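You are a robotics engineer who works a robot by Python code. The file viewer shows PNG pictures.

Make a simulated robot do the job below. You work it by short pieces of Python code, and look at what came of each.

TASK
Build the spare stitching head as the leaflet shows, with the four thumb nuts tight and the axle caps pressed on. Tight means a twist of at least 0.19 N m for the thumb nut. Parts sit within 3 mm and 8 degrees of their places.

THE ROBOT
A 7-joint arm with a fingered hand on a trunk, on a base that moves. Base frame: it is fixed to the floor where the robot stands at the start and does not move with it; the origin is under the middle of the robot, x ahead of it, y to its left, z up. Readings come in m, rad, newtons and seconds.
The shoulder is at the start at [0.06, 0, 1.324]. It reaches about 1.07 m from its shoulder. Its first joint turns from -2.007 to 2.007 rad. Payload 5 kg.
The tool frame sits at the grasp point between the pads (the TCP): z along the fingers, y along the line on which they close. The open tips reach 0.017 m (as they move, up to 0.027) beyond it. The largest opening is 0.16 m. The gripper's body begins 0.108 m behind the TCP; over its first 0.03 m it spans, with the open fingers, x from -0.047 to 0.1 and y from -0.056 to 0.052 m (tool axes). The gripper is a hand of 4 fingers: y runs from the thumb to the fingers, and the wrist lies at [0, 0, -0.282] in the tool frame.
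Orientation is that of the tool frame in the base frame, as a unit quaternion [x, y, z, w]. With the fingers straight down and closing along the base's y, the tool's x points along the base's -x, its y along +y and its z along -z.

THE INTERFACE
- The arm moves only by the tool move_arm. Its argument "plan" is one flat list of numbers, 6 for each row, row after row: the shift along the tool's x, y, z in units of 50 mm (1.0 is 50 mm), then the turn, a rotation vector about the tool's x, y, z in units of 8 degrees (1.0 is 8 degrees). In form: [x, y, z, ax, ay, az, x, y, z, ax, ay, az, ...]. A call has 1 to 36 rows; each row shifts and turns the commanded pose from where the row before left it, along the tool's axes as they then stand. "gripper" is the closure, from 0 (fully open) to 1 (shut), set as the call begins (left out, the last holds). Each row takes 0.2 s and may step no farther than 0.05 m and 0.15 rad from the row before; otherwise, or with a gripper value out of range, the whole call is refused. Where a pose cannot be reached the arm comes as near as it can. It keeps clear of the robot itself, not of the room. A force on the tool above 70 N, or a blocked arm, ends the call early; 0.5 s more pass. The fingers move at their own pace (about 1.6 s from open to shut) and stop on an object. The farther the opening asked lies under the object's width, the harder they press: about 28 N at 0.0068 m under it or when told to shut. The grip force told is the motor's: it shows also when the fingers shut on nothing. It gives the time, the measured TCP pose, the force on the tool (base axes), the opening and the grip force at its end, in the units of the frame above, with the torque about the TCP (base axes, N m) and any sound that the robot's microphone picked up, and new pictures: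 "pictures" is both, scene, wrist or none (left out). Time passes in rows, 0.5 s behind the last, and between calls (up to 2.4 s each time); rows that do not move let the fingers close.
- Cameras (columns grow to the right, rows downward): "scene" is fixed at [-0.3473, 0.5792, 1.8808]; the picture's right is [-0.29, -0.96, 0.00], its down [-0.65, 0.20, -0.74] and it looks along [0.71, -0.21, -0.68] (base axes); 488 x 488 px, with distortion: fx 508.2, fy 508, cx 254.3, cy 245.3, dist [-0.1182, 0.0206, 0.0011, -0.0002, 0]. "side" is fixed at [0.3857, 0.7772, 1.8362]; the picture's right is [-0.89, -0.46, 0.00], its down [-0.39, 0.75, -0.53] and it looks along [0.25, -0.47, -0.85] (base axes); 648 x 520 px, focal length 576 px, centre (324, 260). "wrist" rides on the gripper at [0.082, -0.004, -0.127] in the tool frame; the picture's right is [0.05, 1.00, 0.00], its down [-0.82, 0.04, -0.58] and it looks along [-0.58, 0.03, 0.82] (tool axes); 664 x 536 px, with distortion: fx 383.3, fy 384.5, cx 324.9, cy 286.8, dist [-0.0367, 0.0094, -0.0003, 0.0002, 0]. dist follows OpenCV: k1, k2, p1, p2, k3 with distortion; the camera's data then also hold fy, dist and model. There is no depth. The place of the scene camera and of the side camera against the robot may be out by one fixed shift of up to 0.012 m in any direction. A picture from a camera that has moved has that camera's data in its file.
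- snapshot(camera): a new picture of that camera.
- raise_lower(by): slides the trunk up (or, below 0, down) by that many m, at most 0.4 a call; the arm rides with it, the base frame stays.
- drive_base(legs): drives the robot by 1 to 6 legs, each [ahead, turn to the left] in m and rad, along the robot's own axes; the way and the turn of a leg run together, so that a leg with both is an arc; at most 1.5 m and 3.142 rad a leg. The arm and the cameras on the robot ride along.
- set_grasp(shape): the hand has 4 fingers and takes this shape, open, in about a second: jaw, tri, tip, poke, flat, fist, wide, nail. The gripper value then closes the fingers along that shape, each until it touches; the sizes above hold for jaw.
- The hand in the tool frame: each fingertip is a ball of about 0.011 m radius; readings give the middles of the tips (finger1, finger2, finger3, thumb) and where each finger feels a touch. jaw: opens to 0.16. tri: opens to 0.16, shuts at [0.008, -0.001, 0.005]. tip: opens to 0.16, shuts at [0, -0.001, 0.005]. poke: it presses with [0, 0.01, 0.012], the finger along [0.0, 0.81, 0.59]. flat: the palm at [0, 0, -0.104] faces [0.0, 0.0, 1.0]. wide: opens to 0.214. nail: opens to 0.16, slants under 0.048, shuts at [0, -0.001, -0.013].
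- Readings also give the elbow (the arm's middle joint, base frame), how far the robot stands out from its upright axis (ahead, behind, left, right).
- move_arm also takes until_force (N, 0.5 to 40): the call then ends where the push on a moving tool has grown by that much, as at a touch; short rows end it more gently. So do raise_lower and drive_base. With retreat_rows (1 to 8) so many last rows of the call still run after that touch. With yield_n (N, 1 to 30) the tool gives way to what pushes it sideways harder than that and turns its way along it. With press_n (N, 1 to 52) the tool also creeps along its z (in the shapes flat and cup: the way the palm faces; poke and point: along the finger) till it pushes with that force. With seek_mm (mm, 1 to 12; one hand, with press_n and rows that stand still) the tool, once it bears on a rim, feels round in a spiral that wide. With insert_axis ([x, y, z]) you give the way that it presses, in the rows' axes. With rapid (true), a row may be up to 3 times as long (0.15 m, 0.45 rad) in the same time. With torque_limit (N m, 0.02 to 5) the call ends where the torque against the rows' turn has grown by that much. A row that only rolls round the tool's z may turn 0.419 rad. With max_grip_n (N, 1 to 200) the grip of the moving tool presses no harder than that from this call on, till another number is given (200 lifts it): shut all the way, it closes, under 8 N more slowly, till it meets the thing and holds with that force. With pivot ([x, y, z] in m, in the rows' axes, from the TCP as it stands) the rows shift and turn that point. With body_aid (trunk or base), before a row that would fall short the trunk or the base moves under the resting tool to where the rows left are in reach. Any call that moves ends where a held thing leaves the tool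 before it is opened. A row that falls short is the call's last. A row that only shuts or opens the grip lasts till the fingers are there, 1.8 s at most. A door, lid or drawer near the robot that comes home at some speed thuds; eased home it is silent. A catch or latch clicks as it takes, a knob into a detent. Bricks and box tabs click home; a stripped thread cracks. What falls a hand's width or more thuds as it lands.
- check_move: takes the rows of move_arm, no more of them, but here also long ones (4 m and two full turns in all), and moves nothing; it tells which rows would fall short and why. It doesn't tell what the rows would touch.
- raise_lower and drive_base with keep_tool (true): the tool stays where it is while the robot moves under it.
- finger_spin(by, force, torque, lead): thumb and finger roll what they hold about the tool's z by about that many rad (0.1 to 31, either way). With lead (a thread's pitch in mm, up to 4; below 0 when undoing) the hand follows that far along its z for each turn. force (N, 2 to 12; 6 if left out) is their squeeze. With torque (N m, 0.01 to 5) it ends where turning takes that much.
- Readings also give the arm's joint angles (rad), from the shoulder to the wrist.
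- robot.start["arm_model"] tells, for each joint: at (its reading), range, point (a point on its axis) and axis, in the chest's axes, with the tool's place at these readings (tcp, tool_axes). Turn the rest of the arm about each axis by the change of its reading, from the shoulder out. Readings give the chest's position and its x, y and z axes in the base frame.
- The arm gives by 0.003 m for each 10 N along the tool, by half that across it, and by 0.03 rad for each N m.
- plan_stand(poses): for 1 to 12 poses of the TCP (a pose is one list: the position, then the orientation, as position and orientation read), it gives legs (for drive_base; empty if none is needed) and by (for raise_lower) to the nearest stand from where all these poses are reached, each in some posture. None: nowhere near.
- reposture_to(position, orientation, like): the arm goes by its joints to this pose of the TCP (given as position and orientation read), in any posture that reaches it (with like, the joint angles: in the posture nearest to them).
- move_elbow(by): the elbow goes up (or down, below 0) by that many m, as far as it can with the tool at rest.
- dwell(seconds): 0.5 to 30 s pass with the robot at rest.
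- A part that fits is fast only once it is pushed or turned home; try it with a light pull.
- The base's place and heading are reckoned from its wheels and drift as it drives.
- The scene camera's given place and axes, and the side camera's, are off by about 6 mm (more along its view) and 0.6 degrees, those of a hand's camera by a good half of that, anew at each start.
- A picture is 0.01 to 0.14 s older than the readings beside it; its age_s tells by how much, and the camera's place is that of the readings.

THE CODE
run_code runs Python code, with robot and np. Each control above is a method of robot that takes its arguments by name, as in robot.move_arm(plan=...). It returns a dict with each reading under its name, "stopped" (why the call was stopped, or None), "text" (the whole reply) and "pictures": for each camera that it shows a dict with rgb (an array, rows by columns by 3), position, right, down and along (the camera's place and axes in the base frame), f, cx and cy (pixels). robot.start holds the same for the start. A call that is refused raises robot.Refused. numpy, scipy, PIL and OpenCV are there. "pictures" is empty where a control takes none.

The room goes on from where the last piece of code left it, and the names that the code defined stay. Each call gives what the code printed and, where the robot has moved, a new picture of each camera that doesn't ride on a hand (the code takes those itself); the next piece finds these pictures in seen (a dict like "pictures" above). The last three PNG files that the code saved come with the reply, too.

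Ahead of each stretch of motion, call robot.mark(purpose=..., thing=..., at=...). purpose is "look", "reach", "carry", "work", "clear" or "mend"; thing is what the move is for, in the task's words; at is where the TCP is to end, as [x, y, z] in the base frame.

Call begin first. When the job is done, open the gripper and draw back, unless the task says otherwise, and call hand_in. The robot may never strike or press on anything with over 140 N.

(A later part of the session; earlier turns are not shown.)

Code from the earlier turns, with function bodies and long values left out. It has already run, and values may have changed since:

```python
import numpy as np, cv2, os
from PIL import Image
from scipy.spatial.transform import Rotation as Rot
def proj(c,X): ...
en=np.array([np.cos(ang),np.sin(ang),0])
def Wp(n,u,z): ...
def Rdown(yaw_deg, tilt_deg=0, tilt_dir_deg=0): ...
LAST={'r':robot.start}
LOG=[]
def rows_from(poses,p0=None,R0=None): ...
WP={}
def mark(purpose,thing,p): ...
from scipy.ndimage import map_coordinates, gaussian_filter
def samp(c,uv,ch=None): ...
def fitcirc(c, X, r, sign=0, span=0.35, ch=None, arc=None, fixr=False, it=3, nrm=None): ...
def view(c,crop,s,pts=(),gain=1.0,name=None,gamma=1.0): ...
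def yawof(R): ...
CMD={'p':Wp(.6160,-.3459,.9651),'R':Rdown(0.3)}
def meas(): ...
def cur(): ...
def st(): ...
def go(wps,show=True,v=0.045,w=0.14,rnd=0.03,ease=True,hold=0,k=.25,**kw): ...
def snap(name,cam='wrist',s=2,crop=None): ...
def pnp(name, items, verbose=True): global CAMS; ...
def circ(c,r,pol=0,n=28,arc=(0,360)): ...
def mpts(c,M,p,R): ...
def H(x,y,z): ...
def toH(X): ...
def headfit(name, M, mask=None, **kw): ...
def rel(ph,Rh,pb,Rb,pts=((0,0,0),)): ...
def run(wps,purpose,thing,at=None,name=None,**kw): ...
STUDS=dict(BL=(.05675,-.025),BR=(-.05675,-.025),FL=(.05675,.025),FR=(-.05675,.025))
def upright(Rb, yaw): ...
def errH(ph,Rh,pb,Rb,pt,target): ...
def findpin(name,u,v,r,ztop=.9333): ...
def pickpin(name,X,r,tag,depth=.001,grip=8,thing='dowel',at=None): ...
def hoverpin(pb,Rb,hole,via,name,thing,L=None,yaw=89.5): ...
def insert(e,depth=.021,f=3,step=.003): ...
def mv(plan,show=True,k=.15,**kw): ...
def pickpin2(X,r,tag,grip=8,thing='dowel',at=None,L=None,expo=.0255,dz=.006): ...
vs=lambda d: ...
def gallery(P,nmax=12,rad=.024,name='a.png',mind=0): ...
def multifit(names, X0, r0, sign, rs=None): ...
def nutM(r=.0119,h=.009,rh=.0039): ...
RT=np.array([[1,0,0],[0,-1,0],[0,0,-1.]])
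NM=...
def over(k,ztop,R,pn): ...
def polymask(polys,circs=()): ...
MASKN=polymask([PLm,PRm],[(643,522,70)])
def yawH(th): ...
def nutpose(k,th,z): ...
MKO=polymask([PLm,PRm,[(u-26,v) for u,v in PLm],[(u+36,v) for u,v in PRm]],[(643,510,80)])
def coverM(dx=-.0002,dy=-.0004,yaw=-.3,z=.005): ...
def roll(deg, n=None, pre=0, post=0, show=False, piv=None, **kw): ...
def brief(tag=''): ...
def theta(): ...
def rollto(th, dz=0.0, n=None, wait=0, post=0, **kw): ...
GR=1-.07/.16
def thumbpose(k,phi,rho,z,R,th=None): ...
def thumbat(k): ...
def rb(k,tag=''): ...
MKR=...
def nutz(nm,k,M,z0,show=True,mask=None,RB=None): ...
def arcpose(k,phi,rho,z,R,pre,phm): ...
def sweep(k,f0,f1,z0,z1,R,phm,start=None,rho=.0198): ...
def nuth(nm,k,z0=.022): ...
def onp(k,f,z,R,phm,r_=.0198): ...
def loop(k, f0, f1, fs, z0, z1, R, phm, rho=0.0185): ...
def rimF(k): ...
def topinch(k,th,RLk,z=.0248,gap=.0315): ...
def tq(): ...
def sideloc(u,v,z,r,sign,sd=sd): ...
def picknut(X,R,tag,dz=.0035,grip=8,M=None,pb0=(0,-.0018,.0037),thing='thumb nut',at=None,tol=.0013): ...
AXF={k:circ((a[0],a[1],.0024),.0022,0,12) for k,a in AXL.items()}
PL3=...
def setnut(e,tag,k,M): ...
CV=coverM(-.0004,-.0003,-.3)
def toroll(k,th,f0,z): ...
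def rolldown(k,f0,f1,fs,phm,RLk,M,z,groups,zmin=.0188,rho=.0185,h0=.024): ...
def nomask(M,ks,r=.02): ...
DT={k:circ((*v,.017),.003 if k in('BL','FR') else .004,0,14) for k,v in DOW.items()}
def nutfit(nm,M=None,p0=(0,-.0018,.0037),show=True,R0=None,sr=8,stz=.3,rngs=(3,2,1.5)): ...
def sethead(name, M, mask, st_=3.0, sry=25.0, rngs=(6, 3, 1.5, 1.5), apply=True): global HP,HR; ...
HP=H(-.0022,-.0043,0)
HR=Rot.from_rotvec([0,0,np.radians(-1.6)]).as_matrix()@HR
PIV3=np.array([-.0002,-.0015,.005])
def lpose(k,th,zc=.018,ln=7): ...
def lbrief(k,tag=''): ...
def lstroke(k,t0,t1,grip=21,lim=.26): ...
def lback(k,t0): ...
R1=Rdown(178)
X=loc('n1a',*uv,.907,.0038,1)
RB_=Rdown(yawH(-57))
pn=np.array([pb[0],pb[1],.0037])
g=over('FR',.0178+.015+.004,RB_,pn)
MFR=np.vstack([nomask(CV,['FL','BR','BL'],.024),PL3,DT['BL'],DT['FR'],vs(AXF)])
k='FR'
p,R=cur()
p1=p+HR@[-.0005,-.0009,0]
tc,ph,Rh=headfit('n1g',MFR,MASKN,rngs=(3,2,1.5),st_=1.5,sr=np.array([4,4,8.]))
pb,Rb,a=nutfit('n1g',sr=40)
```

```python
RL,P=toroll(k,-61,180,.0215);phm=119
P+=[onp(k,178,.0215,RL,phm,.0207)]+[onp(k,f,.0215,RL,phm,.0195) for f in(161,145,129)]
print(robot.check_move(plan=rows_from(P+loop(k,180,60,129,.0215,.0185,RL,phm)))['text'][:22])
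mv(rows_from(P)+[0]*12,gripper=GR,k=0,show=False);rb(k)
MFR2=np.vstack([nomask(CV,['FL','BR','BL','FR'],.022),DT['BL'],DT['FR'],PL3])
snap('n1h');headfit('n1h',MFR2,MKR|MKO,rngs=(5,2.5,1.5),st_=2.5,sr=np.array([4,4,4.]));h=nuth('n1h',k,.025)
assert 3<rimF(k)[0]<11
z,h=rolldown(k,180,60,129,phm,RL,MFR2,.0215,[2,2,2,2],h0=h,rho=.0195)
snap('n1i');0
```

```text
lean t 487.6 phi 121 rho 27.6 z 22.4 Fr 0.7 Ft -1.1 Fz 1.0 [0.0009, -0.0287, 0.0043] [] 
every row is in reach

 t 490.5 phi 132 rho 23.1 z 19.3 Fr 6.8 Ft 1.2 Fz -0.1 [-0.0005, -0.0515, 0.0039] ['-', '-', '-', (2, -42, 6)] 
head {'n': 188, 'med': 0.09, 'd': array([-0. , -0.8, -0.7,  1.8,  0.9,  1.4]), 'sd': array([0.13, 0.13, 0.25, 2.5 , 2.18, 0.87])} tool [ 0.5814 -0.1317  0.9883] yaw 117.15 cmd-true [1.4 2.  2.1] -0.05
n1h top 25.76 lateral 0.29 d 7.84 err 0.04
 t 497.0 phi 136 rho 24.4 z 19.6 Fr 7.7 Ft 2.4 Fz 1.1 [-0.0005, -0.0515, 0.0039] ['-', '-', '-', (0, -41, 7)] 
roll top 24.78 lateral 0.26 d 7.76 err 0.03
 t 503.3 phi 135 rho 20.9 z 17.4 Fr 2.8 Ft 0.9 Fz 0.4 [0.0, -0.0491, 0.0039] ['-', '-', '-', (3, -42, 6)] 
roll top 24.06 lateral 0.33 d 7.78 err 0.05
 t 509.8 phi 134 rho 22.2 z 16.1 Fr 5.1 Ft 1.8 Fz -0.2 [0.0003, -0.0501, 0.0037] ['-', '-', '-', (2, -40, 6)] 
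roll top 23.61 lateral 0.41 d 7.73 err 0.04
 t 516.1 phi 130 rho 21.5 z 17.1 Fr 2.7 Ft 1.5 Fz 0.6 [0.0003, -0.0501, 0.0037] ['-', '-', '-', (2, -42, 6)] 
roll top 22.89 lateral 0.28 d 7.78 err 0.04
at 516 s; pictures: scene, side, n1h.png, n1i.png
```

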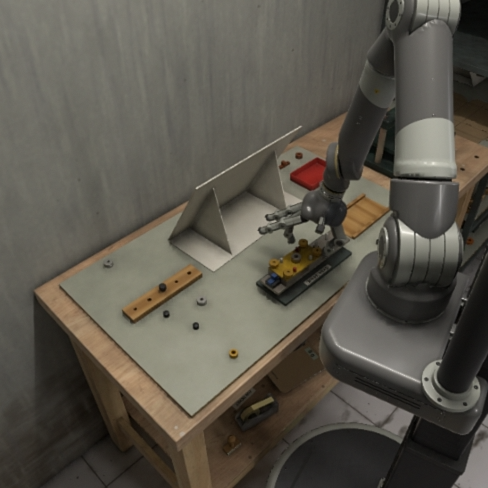

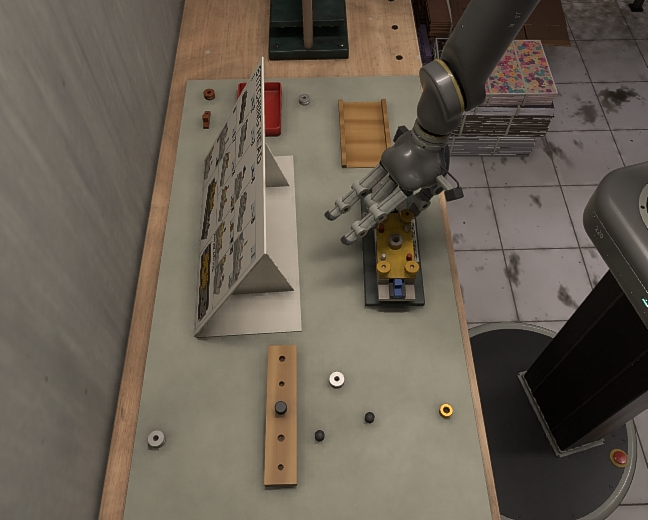

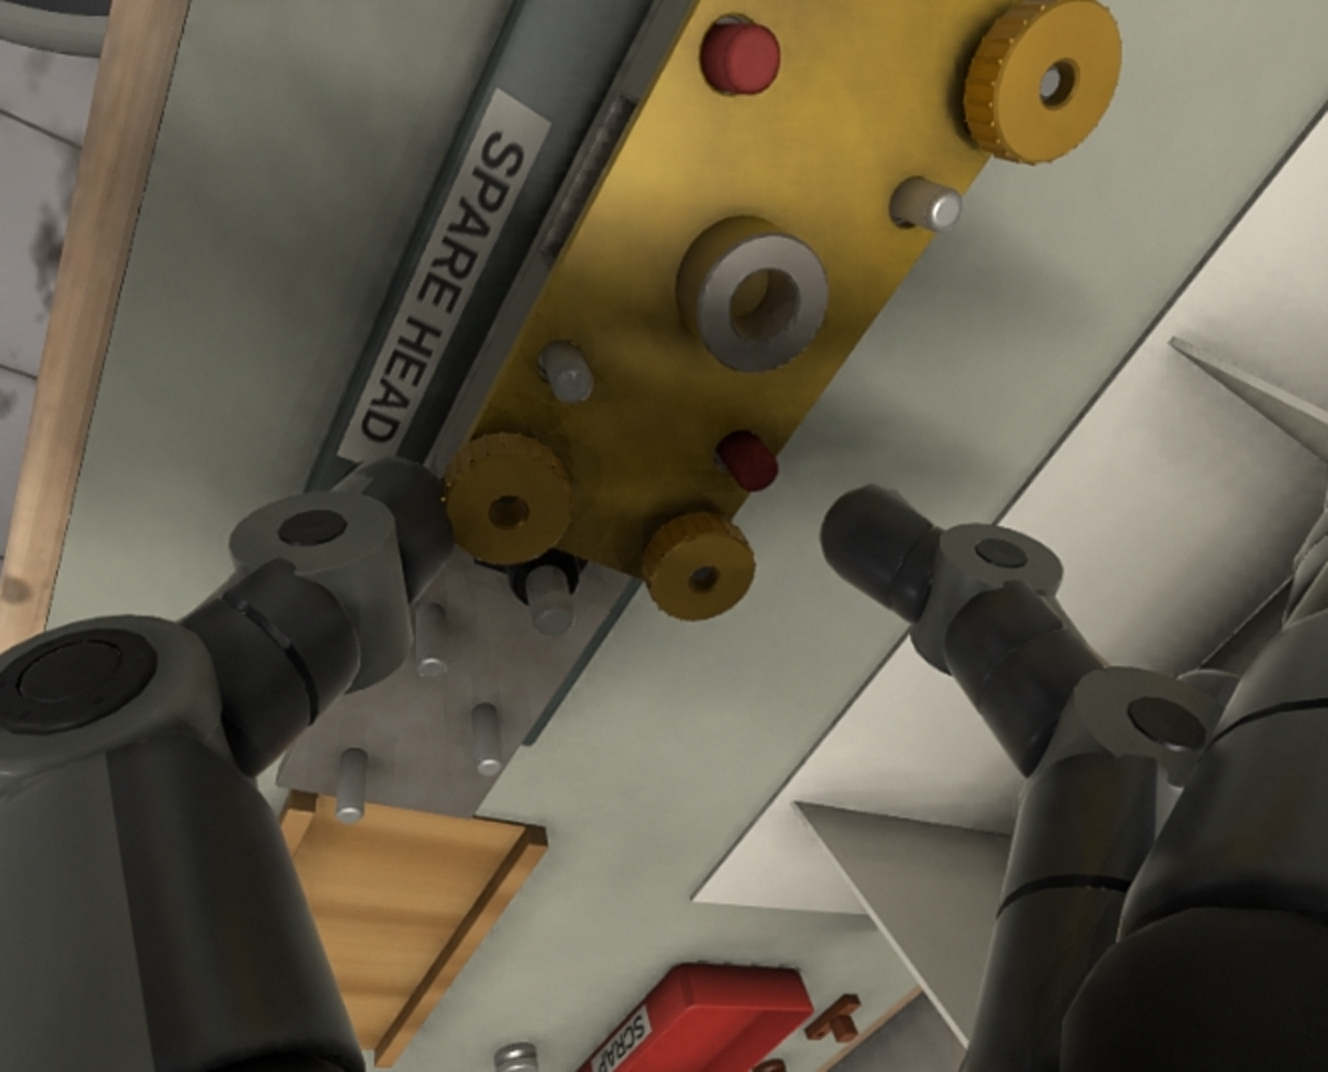

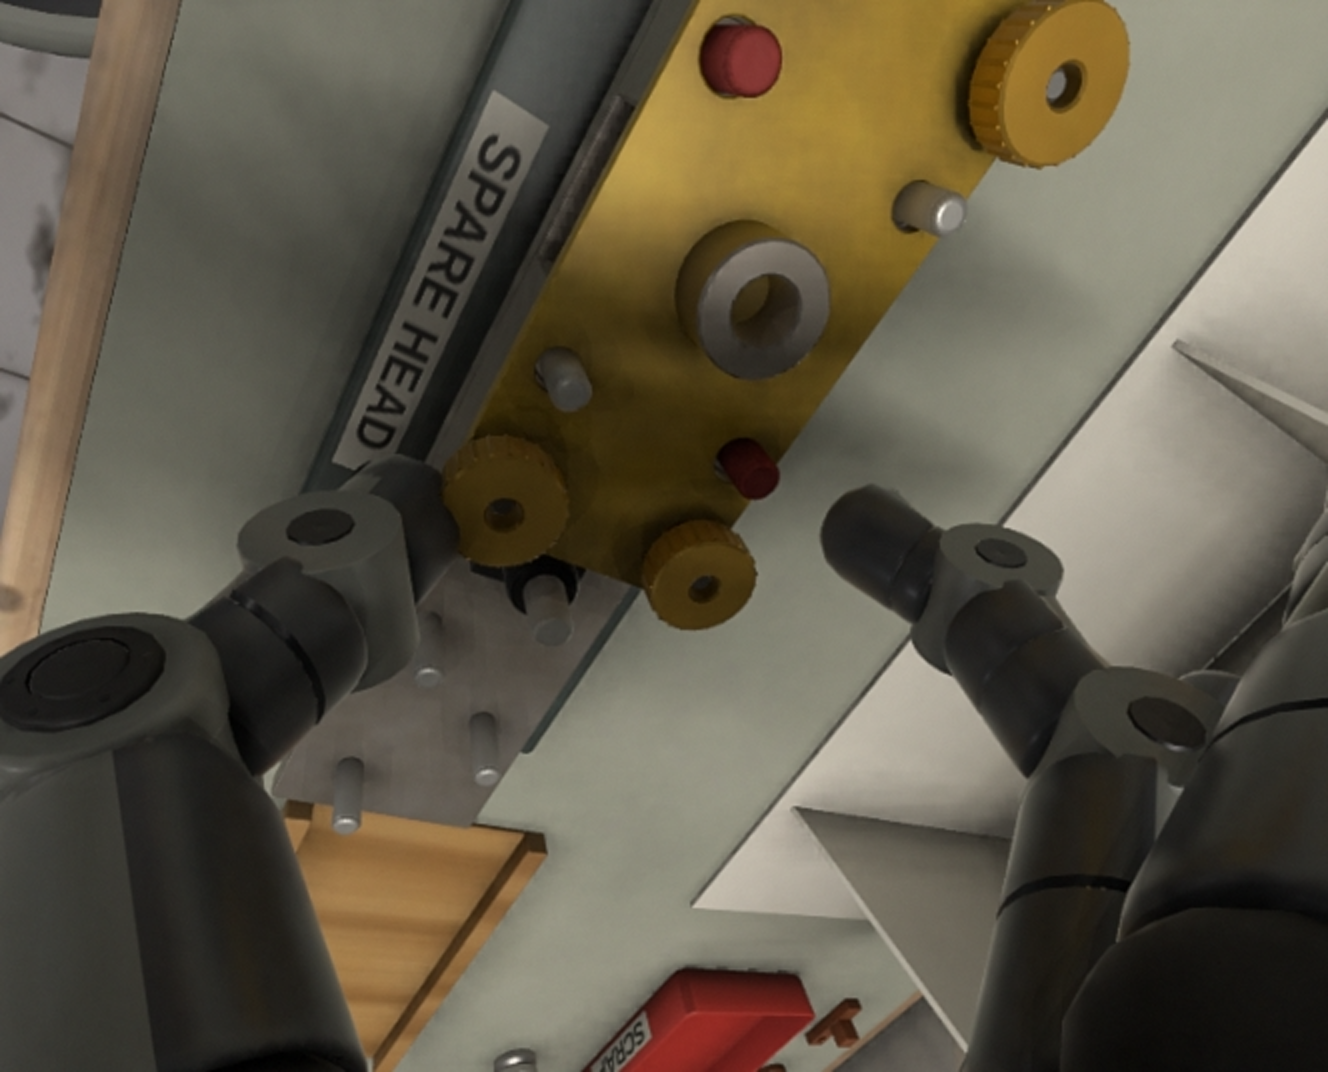

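```python
z=.0195
for j in range(5):
    h_=h
    z,h=rolldown(k,180,60,129,phm,RL,MFR2,z,[1],h0=h+.0002,rho=.0195,zmin=.0195)
    Fr,Ft=rimF(k)
    if Ft>3.4 or h<.0217: break
snap('n1j',s=0);st()
```

```text
t 519.4 phi 132 rho 20.3 z 17.0 Fr 2.4 Ft 1.2 Fz 0.6 [-0.0001, -0.0494, 0.0038] ['-', '-', '-', (2, -42, 6)] 
roll top 22.71 lateral 0.26 d 7.73 err 0.06
 t 523.1 phi 132 rho 22.7 z 17.5 Fr 5.2 Ft 1.5 Fz 1.0 [0.0003, -0.0497, 0.005] ['-', '-', '-', (1, -40, 6)] 
roll top 22.08 lateral 0.39 d 7.73 err 0.05
 t 526.8 phi 133 rho 20.4 z 16.1 Fr 3.0 Ft 1.2 Fz 2.1 [0.0002, -0.0493, 0.0048] ['-', '-', '-', (3, -42, 6)] 
roll top 21.87 lateral 0.37 d 7.81 err 0.03
 t 530.6 phi 131 rho 24.9 z 17.0 Fr 4.5 Ft 2.4 Fz 0.0 [0.0002, -0.0504, 0.0041] ['-', '-', '-', (3, -41, 7)] 
roll top 21.58 lateral 0.41 d 7.83 err 0.04
t 530.6 nuz [ 0.5788 -0.1342  0.9863] yaw 117.01 cmd-meas [4.  4.5 2.1] 0.08 zax [0.2115 0.1064] F [-2.6 -3.9  0.3] T [-0.06  0.02  0.12] gap 0.0716 grip 0.1 stopped: None
   tips [-0.0006, 0.0447, 0.0062] [0.0002, -0.0504, 0.0041] q [1.115, 0.569, 0.257, 2.344, 0.476, 0.185, -1.695] {'mean force': [0.68, -5.04, 0.03], 'touch': [None, None, None, [0.0027, -0.041, 0.0067]]}
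at 531 s; pictures: scene, side
```

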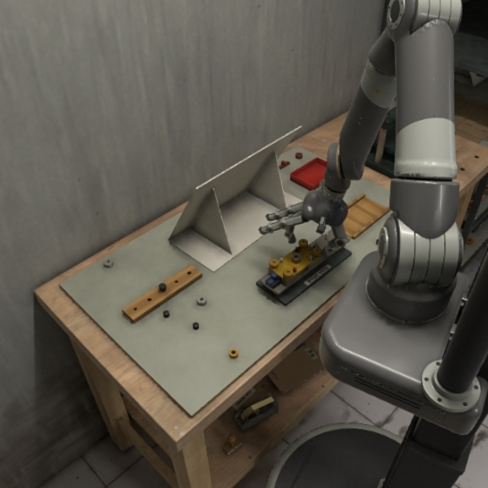

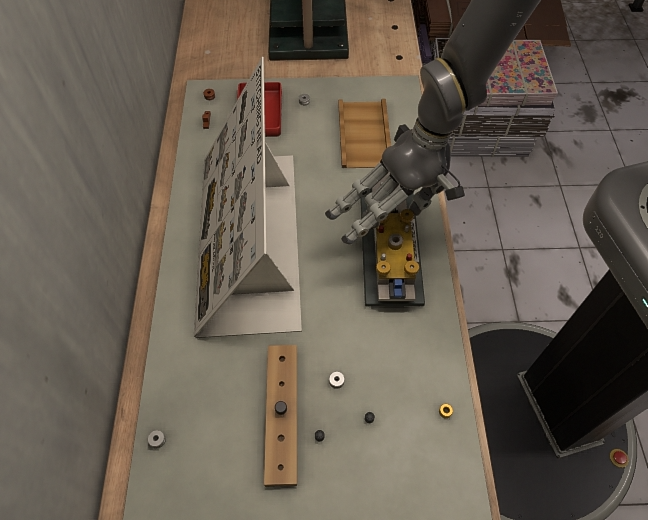

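```python
for j in range(2):
    h_=h
    z,h=rolldown(k,180,60,129,phm,RL,MFR2,z,[1],h0=h+.0002,rho=.0192,zmin=.0195)
    Fr,Ft=rimF(k)
    if Ft>3.3 or h>h_-.00012: break
snap('n1j');st()
```

```text
t 534.1 phi 133 rho 19.7 z 16.4 Fr 3.2 Ft 1.6 Fz 0.7 [-0.0001, -0.0489, 0.004] ['-', '-', '-', (2, -40, 7)] 
roll top 21.78 lateral 0.35 d 7.85 err 0.04
t 534.1 nuz [ 0.5817 -0.1318  0.9853] yaw 116.89 cmd-meas [1.3 2.3 3.1] 0.20 zax [0.2129 0.1047] F [-0.9 -3.   0.5] T [-0.05  0.04  0.1 ] gap 0.0709 grip 0.1 stopped: None
   tips [-0.0006, 0.0447, 0.0062] [-0.0001, -0.0489, 0.004] q [1.122, 0.572, 0.267, 2.342, 0.452, 0.182, -1.667] {'mean force': [0.43, -3.58, 0.68], 'touch': [None, None, None, [0.0022, -0.04, 0.0066]]}
at 534 s; pictures: scene, side, n1j.png
```

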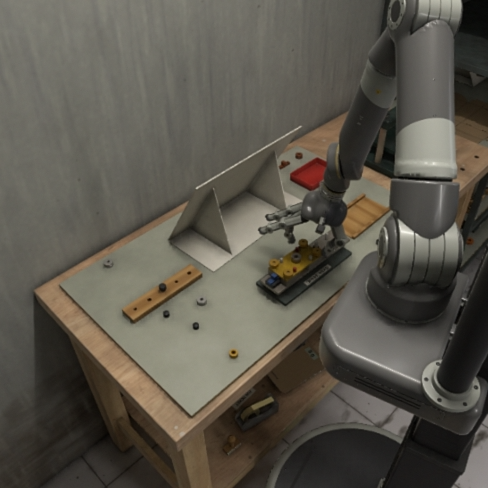

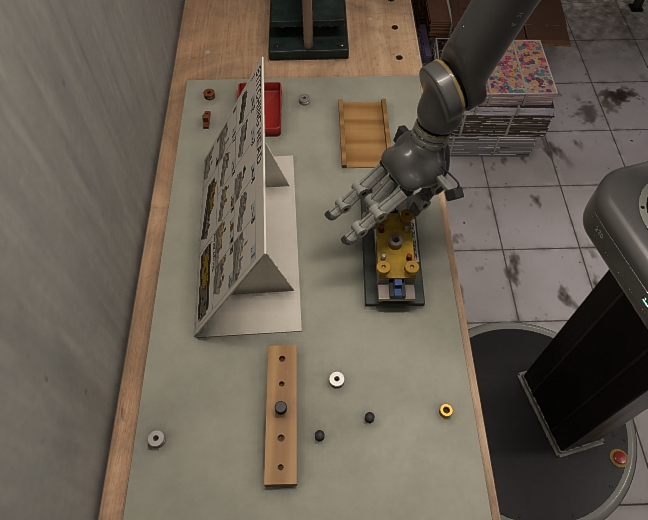

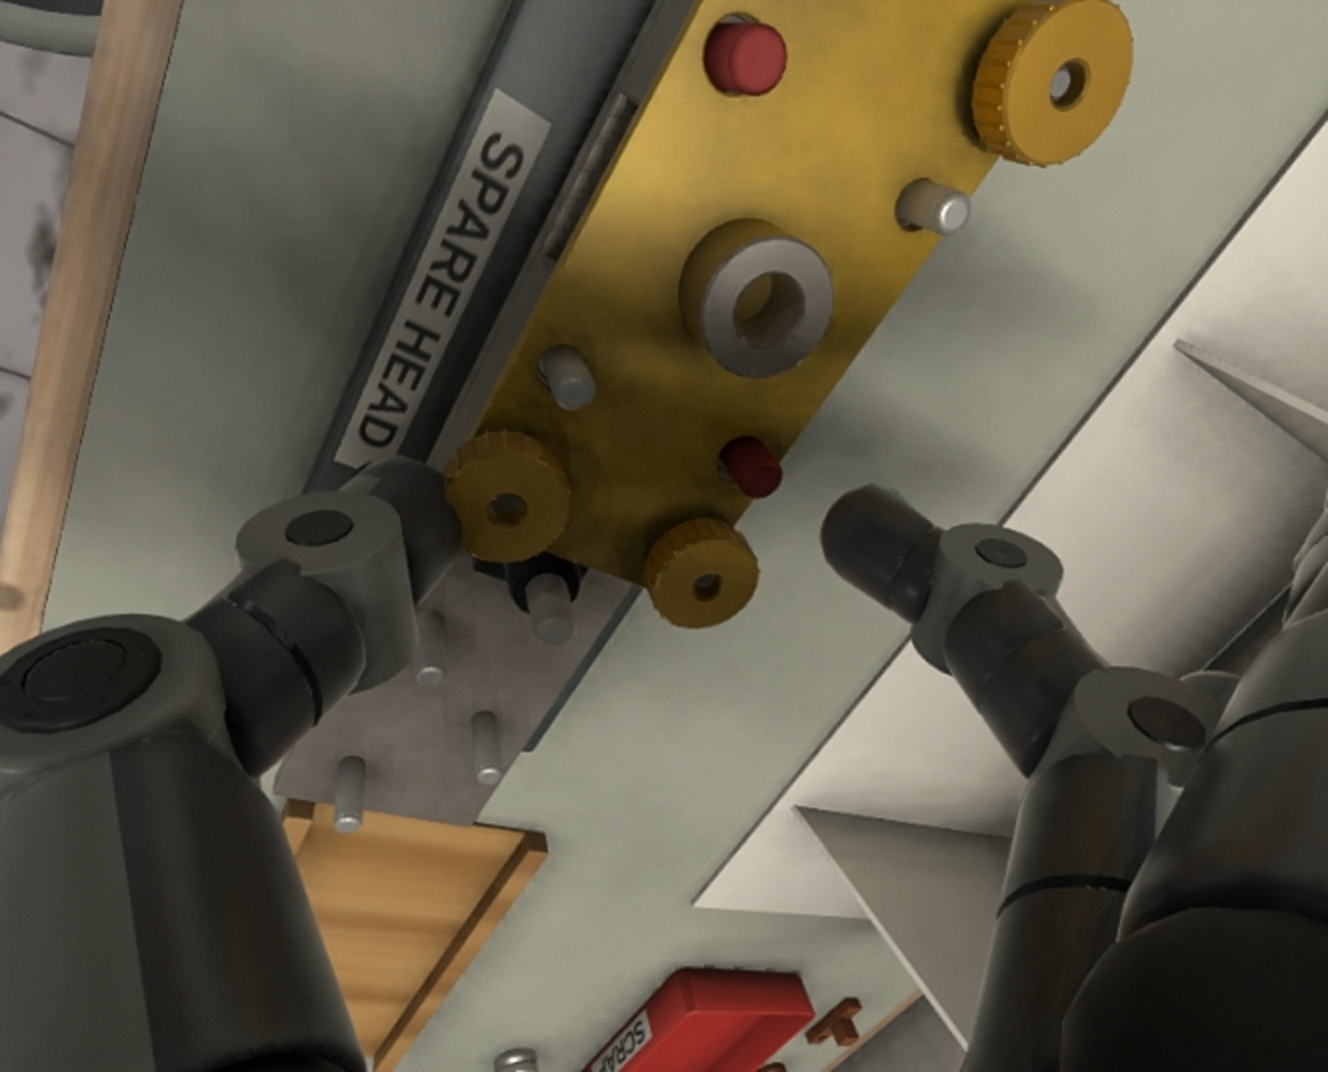

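```python
mv(rows_from([onp(k,f,.0198,RL,phm,r_) for f,r_ in((123,.0178),(112,.0172),(102,.0172))])+[0]*12,k=0,show=False);rb(k)
snap('n1k',s=0);headfit('n1k',MFR2,MKR|MKO,rngs=(5,2.5,1.5),st_=2.5,sr=np.array([4,4,4.]));nuth('n1k',k,.0215);nuth('n1k','BR',.021);nuth('n1k','BL',.021)
```

```text
t 535.6 phi 106 rho 21.5 z 16.8 Fr 7.2 Ft 3.0 Fz -0.2 [0.0007, -0.0501, 0.0046] ['-', '-', '-', (-3, -41, 7)] 
head {'n': 189, 'med': 0.13, 'd': array([-0.5, -1. , -0.8,  1.4,  1.2, -1.6]), 'sd': array([0.16, 0.13, 0.28, 2.62, 2.23, 0.91])} tool [ 0.5775 -0.1233  0.9856] yaw 116.86 cmd-true [3.9 2.3 3.2] 0.24
n1k top 21.32 lateral 0.38 d 7.76 err 0.05
n1k top 21.36 lateral 0.06 d 7.63 err 0.09
n1k top 21.39 lateral -0.20 d 7.89 err 0.03
at 536 s; pictures: scene, side
```

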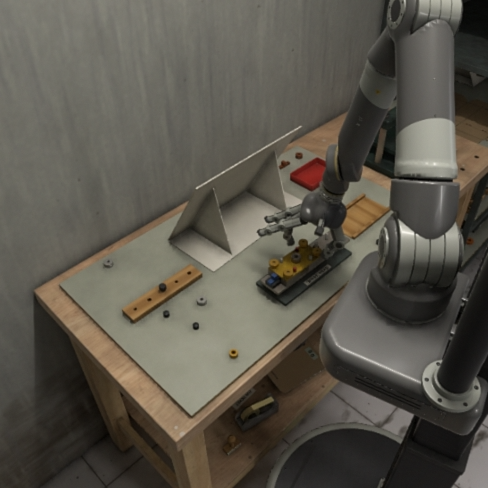

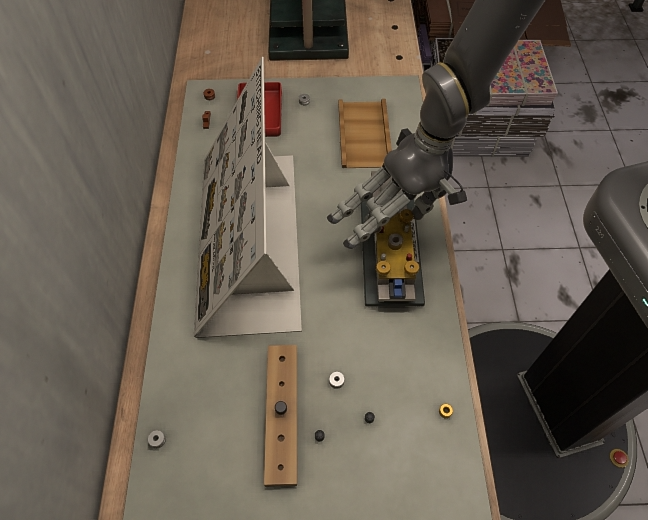

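```python
def loop2():
    P=[onp(k,f,.0205,RL,phm,r_) for f,r_ in((88,.0175),(74,.018),(60,.019))]
    P.append(thumbpose(k,61,.0275,.0205,RL));P+=[thumbpose(k,f,.0295,.0205,RL) for f in np.linspace(60,170,6)[1:]]
    P+=[onp(k,f,.0205,RL,phm,r_) for f,r_ in((168,.021),(152,.0198),(136,.0187),(120,.0178),(104,.0175))]
    return P
for j in range(2):
    mv(rows_from(loop2())+[0]*12,k=0,show=False);rb(k)
    snap('n1l',s=0);headfit('n1l',MFR2,MKR|MKO,rngs=(5,2.5,1.5),st_=2.5,sr=np.array([4,4,4.]));nuth('n1l',k,.0213)
    if rimF(k)[1]>3.9: break
```

```text
t 539.3 phi 111 rho 21.4 z 16.9 Fr 6.3 Ft 2.5 Fz -0.6 [-0.0002, -0.0502, 0.004] ['-', '-', '-', (-4, -41, 6)] 
head {'n': 191, 'med': 0.12, 'd': array([-1.3, -0.7, -0.2,  1.1,  1.7, -1. ]), 'sd': array([0.15, 0.12, 0.28, 2.6 , 2.23, 0.91])} tool [ 0.5769 -0.1237  0.9857] yaw 116.86 cmd-true [4.3 2.1 3.7] 0.24
n1l top 21.45 lateral 0.38 d 7.81 err 0.05
 t 543.0 phi 109 rho 21.6 z 17.1 Fr 6.7 Ft 2.8 Fz -0.4 [0.0001, -0.0509, 0.0042] ['-', '-', '-', (-4, -41, 7)] 
head {'n': 190, 'med': 0.14, 'd': array([-1.4, -0.6, -0.2,  1.3,  2.2, -1.1]), 'sd': array([0.15, 0.13, 0.28, 2.65, 2.25, 0.92])} tool [ 0.5773 -0.1233  0.986 ] yaw 116.90 cmd-true [3.9 1.7 3.4] 0.19
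n1l top 21.40 lateral 0.41 d 7.81 err 0.05
at 543 s; pictures: scene, side
```

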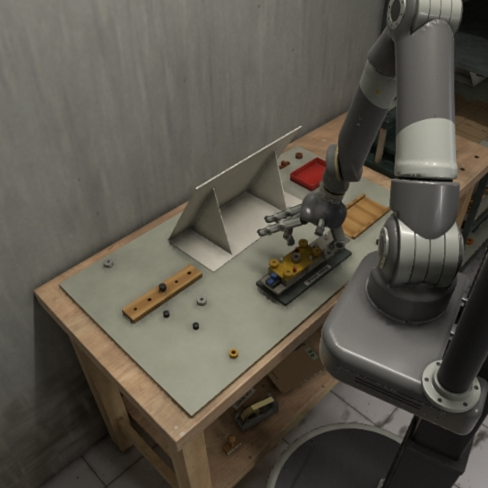

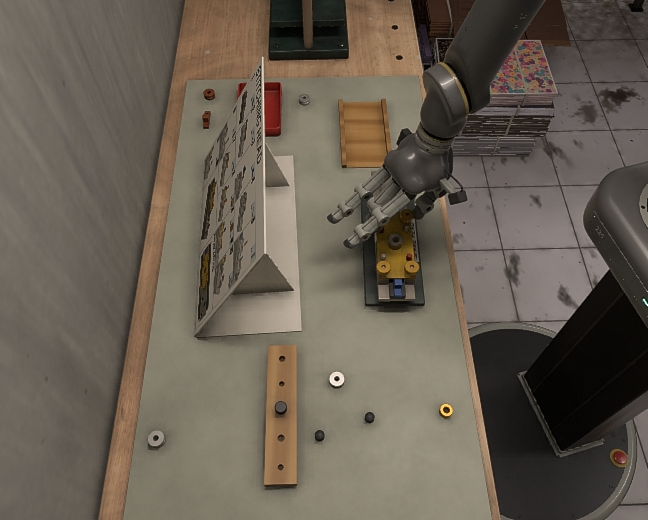

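```python
CMD['p']=CMD['p']-np.array([0,0,.002])
g,R=lpose(k,-48);mark('work','thumb nut',g)
mv(rows_from([thumbpose(k,112,.028,.022,RL),thumbpose(k,118,.03,.034,RL)]),k=0,show=False)
go([(g+[0,0,.02],R),(g+[0,0,.011],R)],v=.012,rnd=.004,k=0,gripper=1-.0315/.16)
snap('n1m');tc,ph,Rh=headfit('n1m',MFR2,MKO,st_=1.5,sr=np.array([4,4,4.]));print(np.round((ph+Rh@[*STUDS[k],.018+.011]-PIV3)*1000,1))
```

```text
t 545.2 nuz [ 0.5538 -0.1407  0.9882] yaw 129.84 cmd-meas [ 1.8  1.3 -0.7] 0.26 zax [0.0936 0.0779] F [0.  0.1 0.5] T [ 0.04 -0.01 -0.01] gap 0.0323 grip 0.1 stopped: None
   tips [-0.0001, 0.0238, 0.0048] [-0.0003, -0.0269, 0.0029] q [0.949, 0.539, 0.091, 2.334, 0.232, 0.288, -1.691] 
head {'n': 204, 'med': 0.23, 'd': array([ 0.1, -0.9, -2.9,  4.5, -2.7,  1.8]), 'sd': array([0.16, 0.15, 0.25, 2.56, 2.23, 1.4 ])} tool [ 0.5543 -0.1394  0.9853] yaw 130.12 cmd-true [1.4 0.  2.2] -0.02
[-0.8  1.3 -2.1]
at 545 s; pictures: scene, side, n1m.png
```

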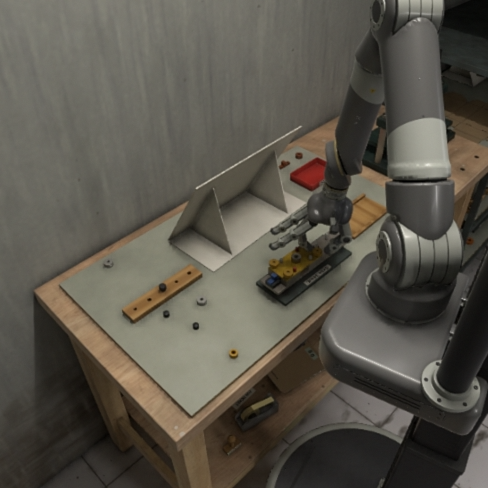

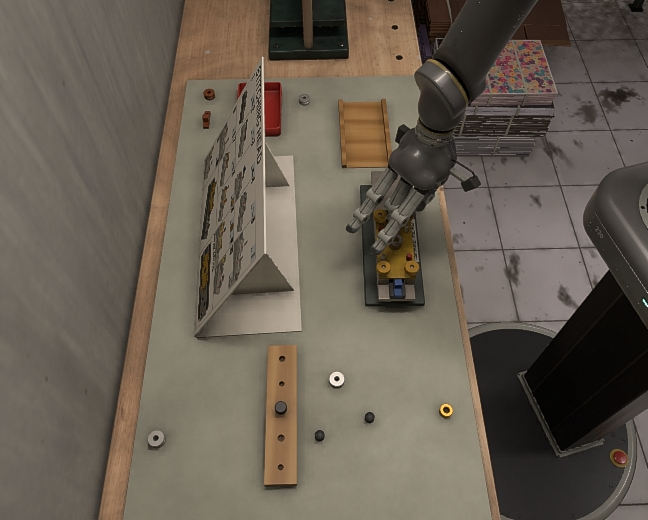

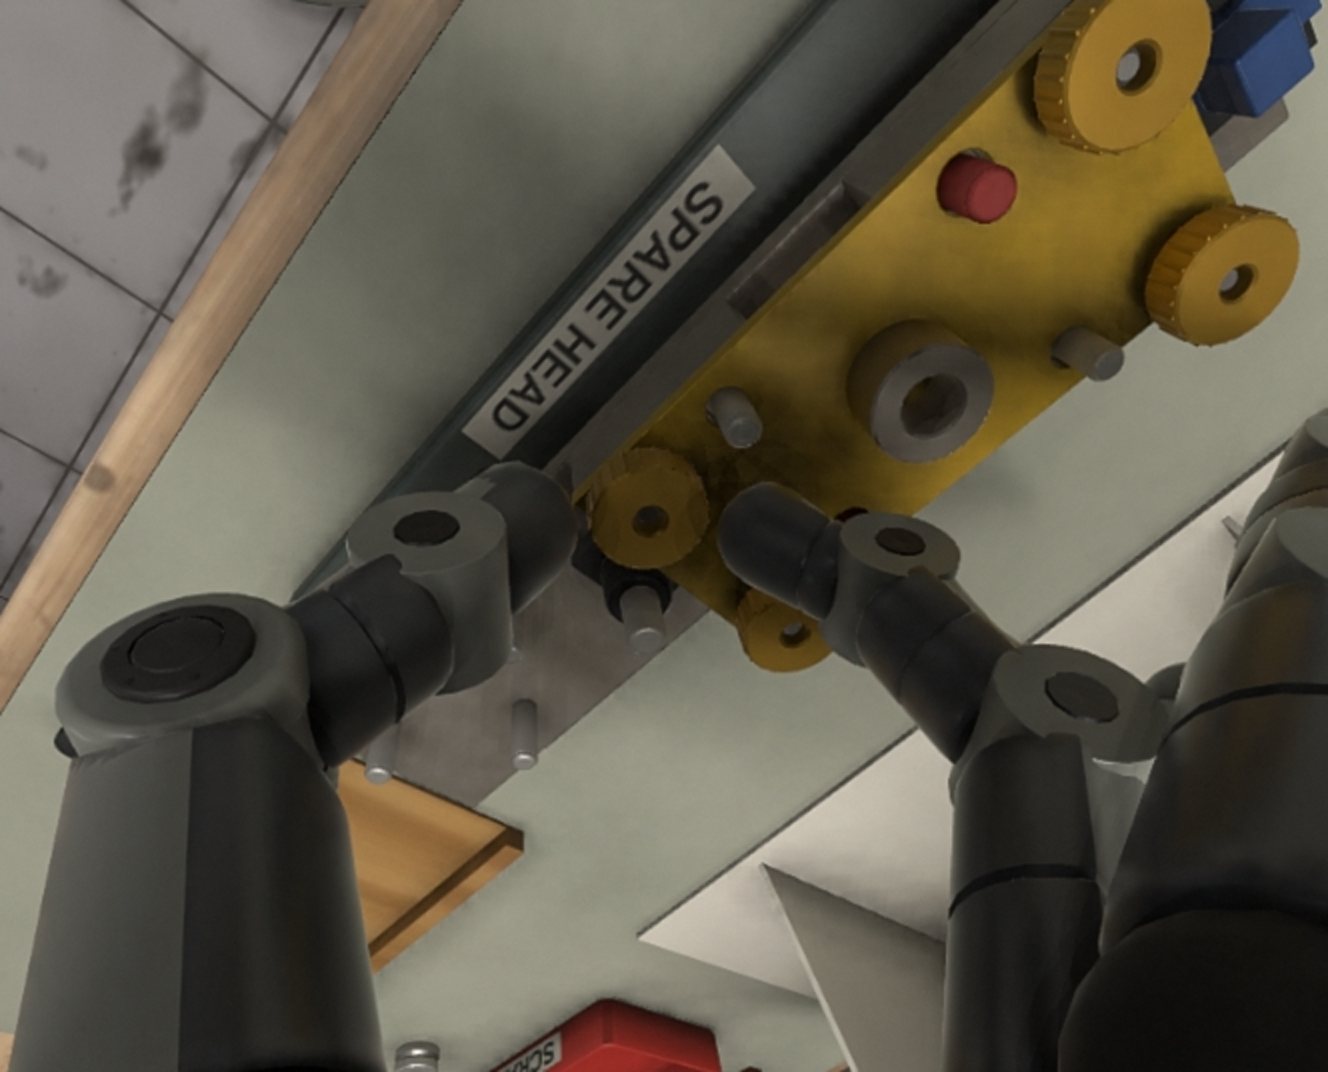

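```python
CMD['p']=CMD['p']-(.0013*en+np.array([0,0,.001]))
g,R=lpose(k,-48)
mv(rows_from([(g+[0,0,.008],R),(g+[0,0,.0045],R),(g+[0,0,.002],R),(g,R)]),k=0,show=False,until_force=3);lbrief(k,'down')
snap('n1n',s=0);tc,ph,Rh=headfit('n1n',MFR2,MKO,st_=1.5,sr=np.array([4,4,4.]));e=(ph+Rh@[*STUDS[k],.018])-PIV3;print(np.round(e*1000,1))
print(nutfit('n1n',R0=Rh@Rot.from_rotvec([0,0,np.radians(42)]).as_matrix(),stz=1,p0=(0,-.0015,.002))[0])
assert abs(e[0])<.0018 and abs(e[1])<.002 and not LAST['r']['stopped']
T=lstroke(k,-48,-68,lim=.33);snap('n1o0',s=0)
for j in range(1,4):
    if T>=.25 or LAST['r']['stopped']: break
    lback(k,-48);T=lstroke(k,-48,-68,lim=.33);snap('n1o%d'%j,s=0)
snap('n1p');0
```

```text
down t 546.5 [-56.6  24.5  17.4] th -48.3 F [-0.1 -1.1  0.1] Tz 0.01 Tnut 0.009 gap 0.0319 g 0.0 [] 
head {'n': 200, 'med': 0.18, 'd': array([ 0.7, -0.7, -0.9,  2.9,  1.7, -0. ]), 'sd': array([0.15, 0.13, 0.21, 2.21, 2.27, 1.27])} tool [ 0.5564 -0.1391  0.9751] yaw 130.01 cmd-true [-0.8 -0.2  1.4] 0.09
[ 0.3 -0.6 -1.5]
n1n [-0.33 -1.1   0.72] 0.37 [-0.8 -1.2]
[-0.0003 -0.0011  0.0007]
tighten t 549.6 [-58.   25.2  18.5] th -67.9 F [ 0.1  0.7 -2.5] Tz 0.20 Tnut 0.200 gap 0.0197 g 20.8 ['-', (1, 12, 5), '-', (1, -12, 5)] 
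    [[0.03, 0.0983, 0.0031], [0.0, 0.0194, 0.0062], [-0.0289, 0.1002, 0.0034], [0.0006, -0.0223, 0.0037]]
back t 552.2 [-58.4  24.6  19. ] th -48.0 F [-0.3  0.9  0.3] Tz -0.02 Tnut -0.021 gap 0.0285 g 0.0 [] 
tighten t 554.6 [-58.9  24.7  18.2] th -67.9 F [ 0.5 -0.1  0.1] Tz 0.15 Tnut 0.151 gap 0.0204 g 21.4 ['-', (0, 11, 6), '-', (1, -12, 5)] 
    [[0.0304, 0.0942, 0.0053], [0.0002, 0.0195, 0.0059], [-0.0304, 0.0965, 0.0042], [-0.0006, -0.0214, 0.0049]]
back t 556.7 [-58.9  24.3  18.6] th -48.3 F [-0.5 -0.5  0.2] Tz 0.00 Tnut 0.000 gap 0.0299 g 0.1 [] 
tighten t 559.4 [-59.   24.8  18.3] th -68.0 F [-0.1  1.3  0.2] Tz 0.19 Tnut 0.188 gap 0.0203 g 21.8 ['-', (0, 12, 5), '-', (1, -12, 5)] 
    [[0.0301, 0.0961, 0.0045], [-0.0008, 0.0188, 0.0063], [-0.0301, 0.0944, 0.0038], [0.0, -0.0226, 0.0043]]
back t 561.5 [-58.6  25.2  17.7] th -48.2 F [ 0.2 -0.5 -0.3] Tz 0.01 Tnut 0.011 gap 0.029 g 0.1 [] 
tighten t 564.3 [-59.5  25.9  17.5] th -68.2 F [ 0.8 -0.1 -0.8] Tz 0.13 Tnut 0.130 gap 0.0201 g 21.3 ['-', (-1, 11, 4), '-', (0, -12, 4)] 
    [[0.0301, 0.0952, 0.0037], [0.0, 0.0208, 0.0059], [-0.0298, 0.0945, 0.0043], [0.0002, -0.0218, 0.0038]]
at 564 s; pictures: scene, side, n1p.png
```

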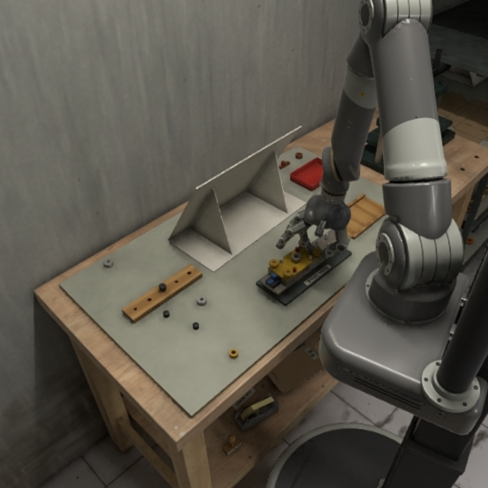

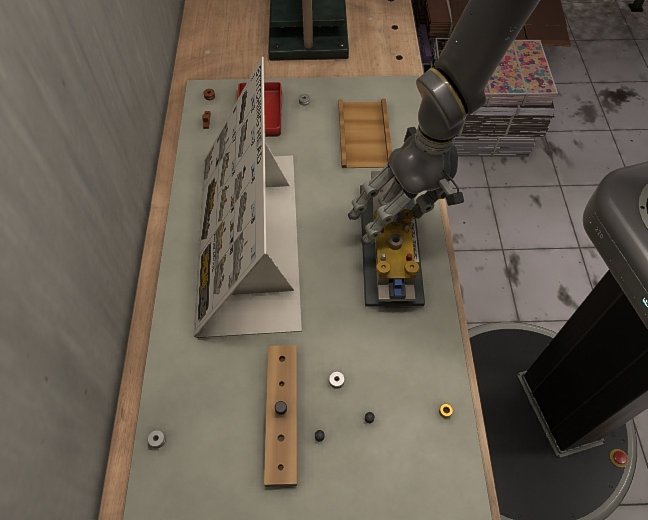

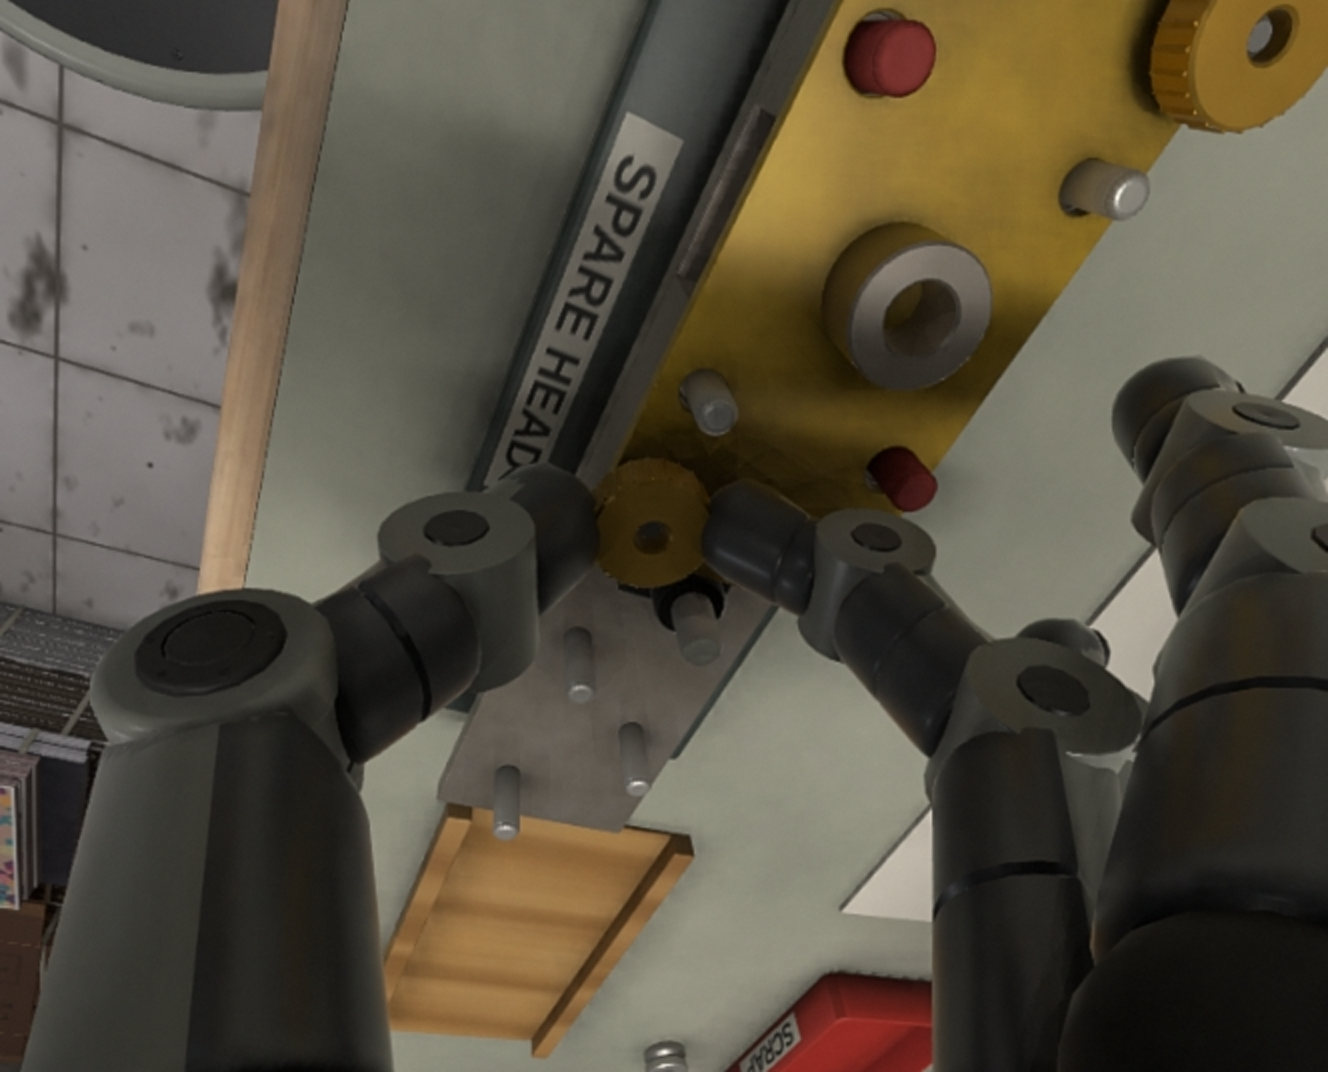

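```python
def ribphase(nm,k,M=None,plot=None):
    # knurl phase in the head frame, from the rim's side that faces the camera and from the far outline
    c=CAMS[nm];o=toH(np.array(c['position']));s=np.array(STUDS[k]);a0=np.degrees(np.arctan2(*(o[:2]-s)[::-1]))
    X,rr,e=fitcirc(c,H(*s,.0213),.0039,1,span=.22);cen=toH(X)
    a=np.radians(a0+np.arange(-55,55.1,.5));zs=np.linspace(-.0085,-.0012,14)
    P=np.stack([np.stack([cen[0]+.0121*np.cos(a),cen[1]+.0121*np.sin(a),0*a+cen[2]+z],1) for z in zs]);uv=proj(c,HP+P.reshape(-1,3)@HR.T).reshape(len(zs),len(a),2)
    g=samp(c,uv,None);pr=g.mean(0);pr=pr-gaussian_filter(pr,14);w=np.hanning(len(a));z=(pr*w*np.exp(-24j*a)).sum()/w.sum()
    return np.degrees(np.angle(z))/-24%15,abs(z),g
ims=[]
import io,contextlib
for nm in('n1k','n1l','n1m','n1n','n1o0','n1o1','n1o2','n1o3'):
    with contextlib.redirect_stdout(io.StringIO()): headfit(nm,MFR2,MKO|MKR if nm in('n1k','n1l') else MKO,st_=2,sr=np.array([4,4,4.]))
    ph_,am,g=ribphase(nm,'FR');print(nm,'phase %.1f amp %.2f'%(ph_,am))
ims=[view(WP[n],(285,222,370,300),7,gain=2.2,gamma=.9) for n in('n1o0','n1o1','n1o2','n1o3')]
Image.fromarray(np.vstack([np.hstack(ims[:2]),np.hstack(ims[2:])])).save('a.png')
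```

```text
n1k phase 9.4 amp 0.54
n1l phase 9.4 amp 0.44
n1m phase 12.4 amp 0.58
n1n phase 10.0 amp 0.31
n1o0 phase 13.8 amp 0.58
n1o1 phase 14.9 amp 0.30
n1o2 phase 13.5 amp 0.15
n1o3 phase 4.4 amp 0.10
at 564 s; pictures: a.png
```

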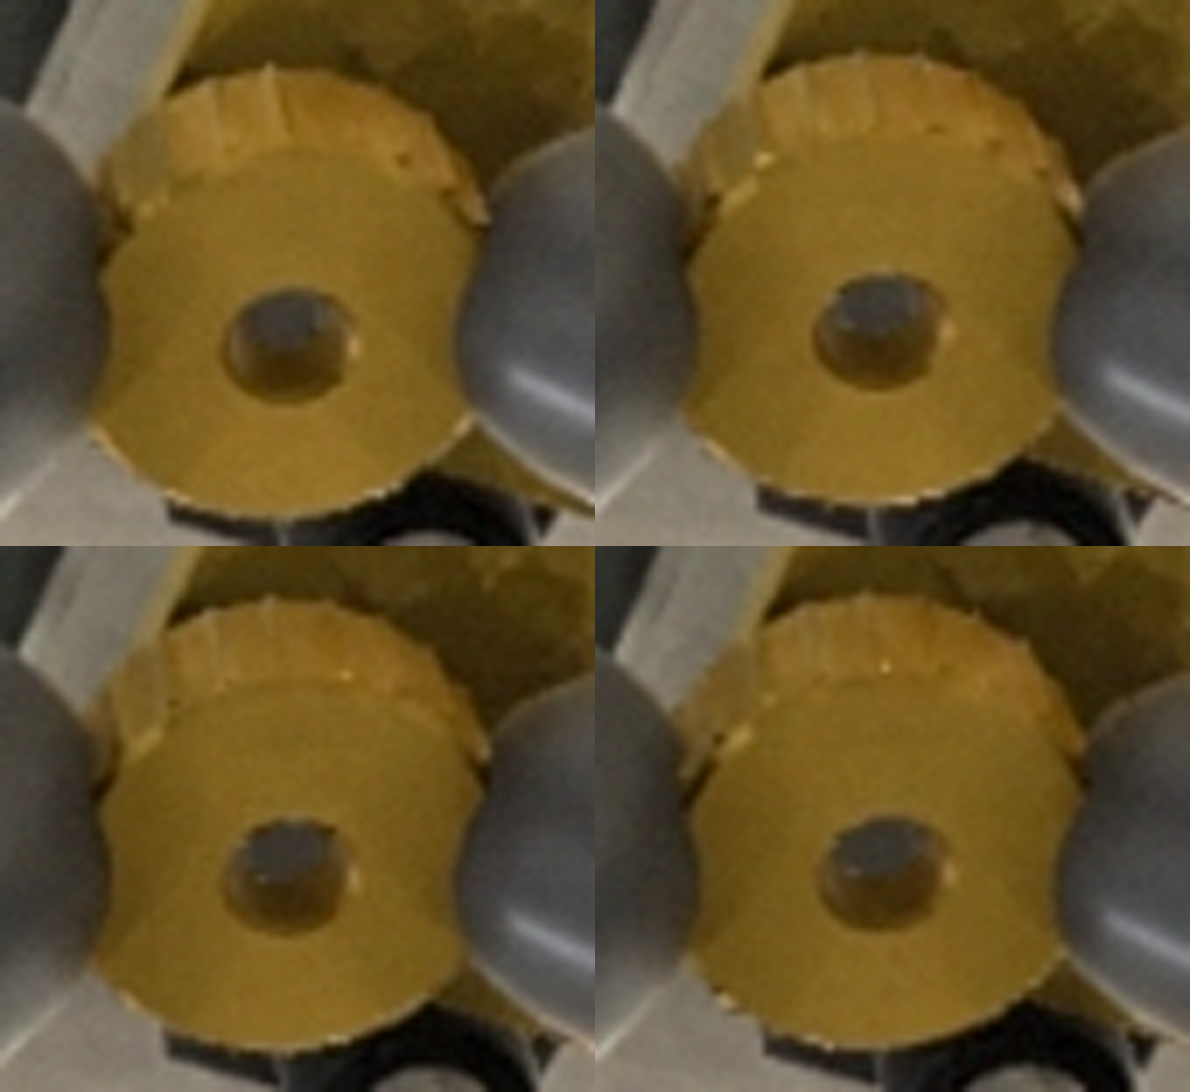

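```python
lback(k,-48)
mv([0]*6,gripper=1,max_grip_n=32,k=0,show=False);T0=lbrief(k,'grip');snap('n1q0',s=0)
P=[lpose(k,t) for t in np.linspace(-48,-68,8)[1:]];r=robot.move_arm(plan=rows_from(P),torque_limit=.34);LAST['r']=r;LOG.append(r['text'])
CMD['p'],CMD['R']=lpose(k,(yawof(meas()[1])-yawH(0)+48+180)%360-180-48) if r['stopped'] else P[-1]
T=lbrief(k,'tighten');print(r['fingertips']);snap('n1q1',s=0)
ims=[view(WP[n],(285,222,370,300),7,gain=2.2,gamma=.9) for n in('n1o3','n1q1')];Image.fromarray(np.hstack(ims)).save('a.png')
```

```text
back t 566.4 [-59.6  24.9  18.6] th -47.9 F [ 0.   0.1 -0.2] Tz 0.02 Tnut 0.020 gap 0.0299 g 0.1 [] 
grip t 567.3 [-59.2  25.2  18. ] th -48.1 F [-0.3  0.4  0.4] Tz 0.04 Tnut 0.039 gap 0.0226 g 28.5 ['-', (-2, 12, 5), '-', (-1, -13, 5)] 
tighten t 569.2 [-59.2  25.5  18.2] th -67.9 F [0.4 0.  0. ] Tz 0.23 Tnut 0.230 gap 0.0213 g 27.5 ['-', (0, 12, 5), '-', (-1, -12, 4)] 
[[0.0303, 0.095, 0.0044], [0.0006, 0.0187, 0.0049], [-0.0294, 0.094, 0.0049], [0.0002, -0.0218, 0.0027]]
at 569 s; pictures: scene, side, a.png
```

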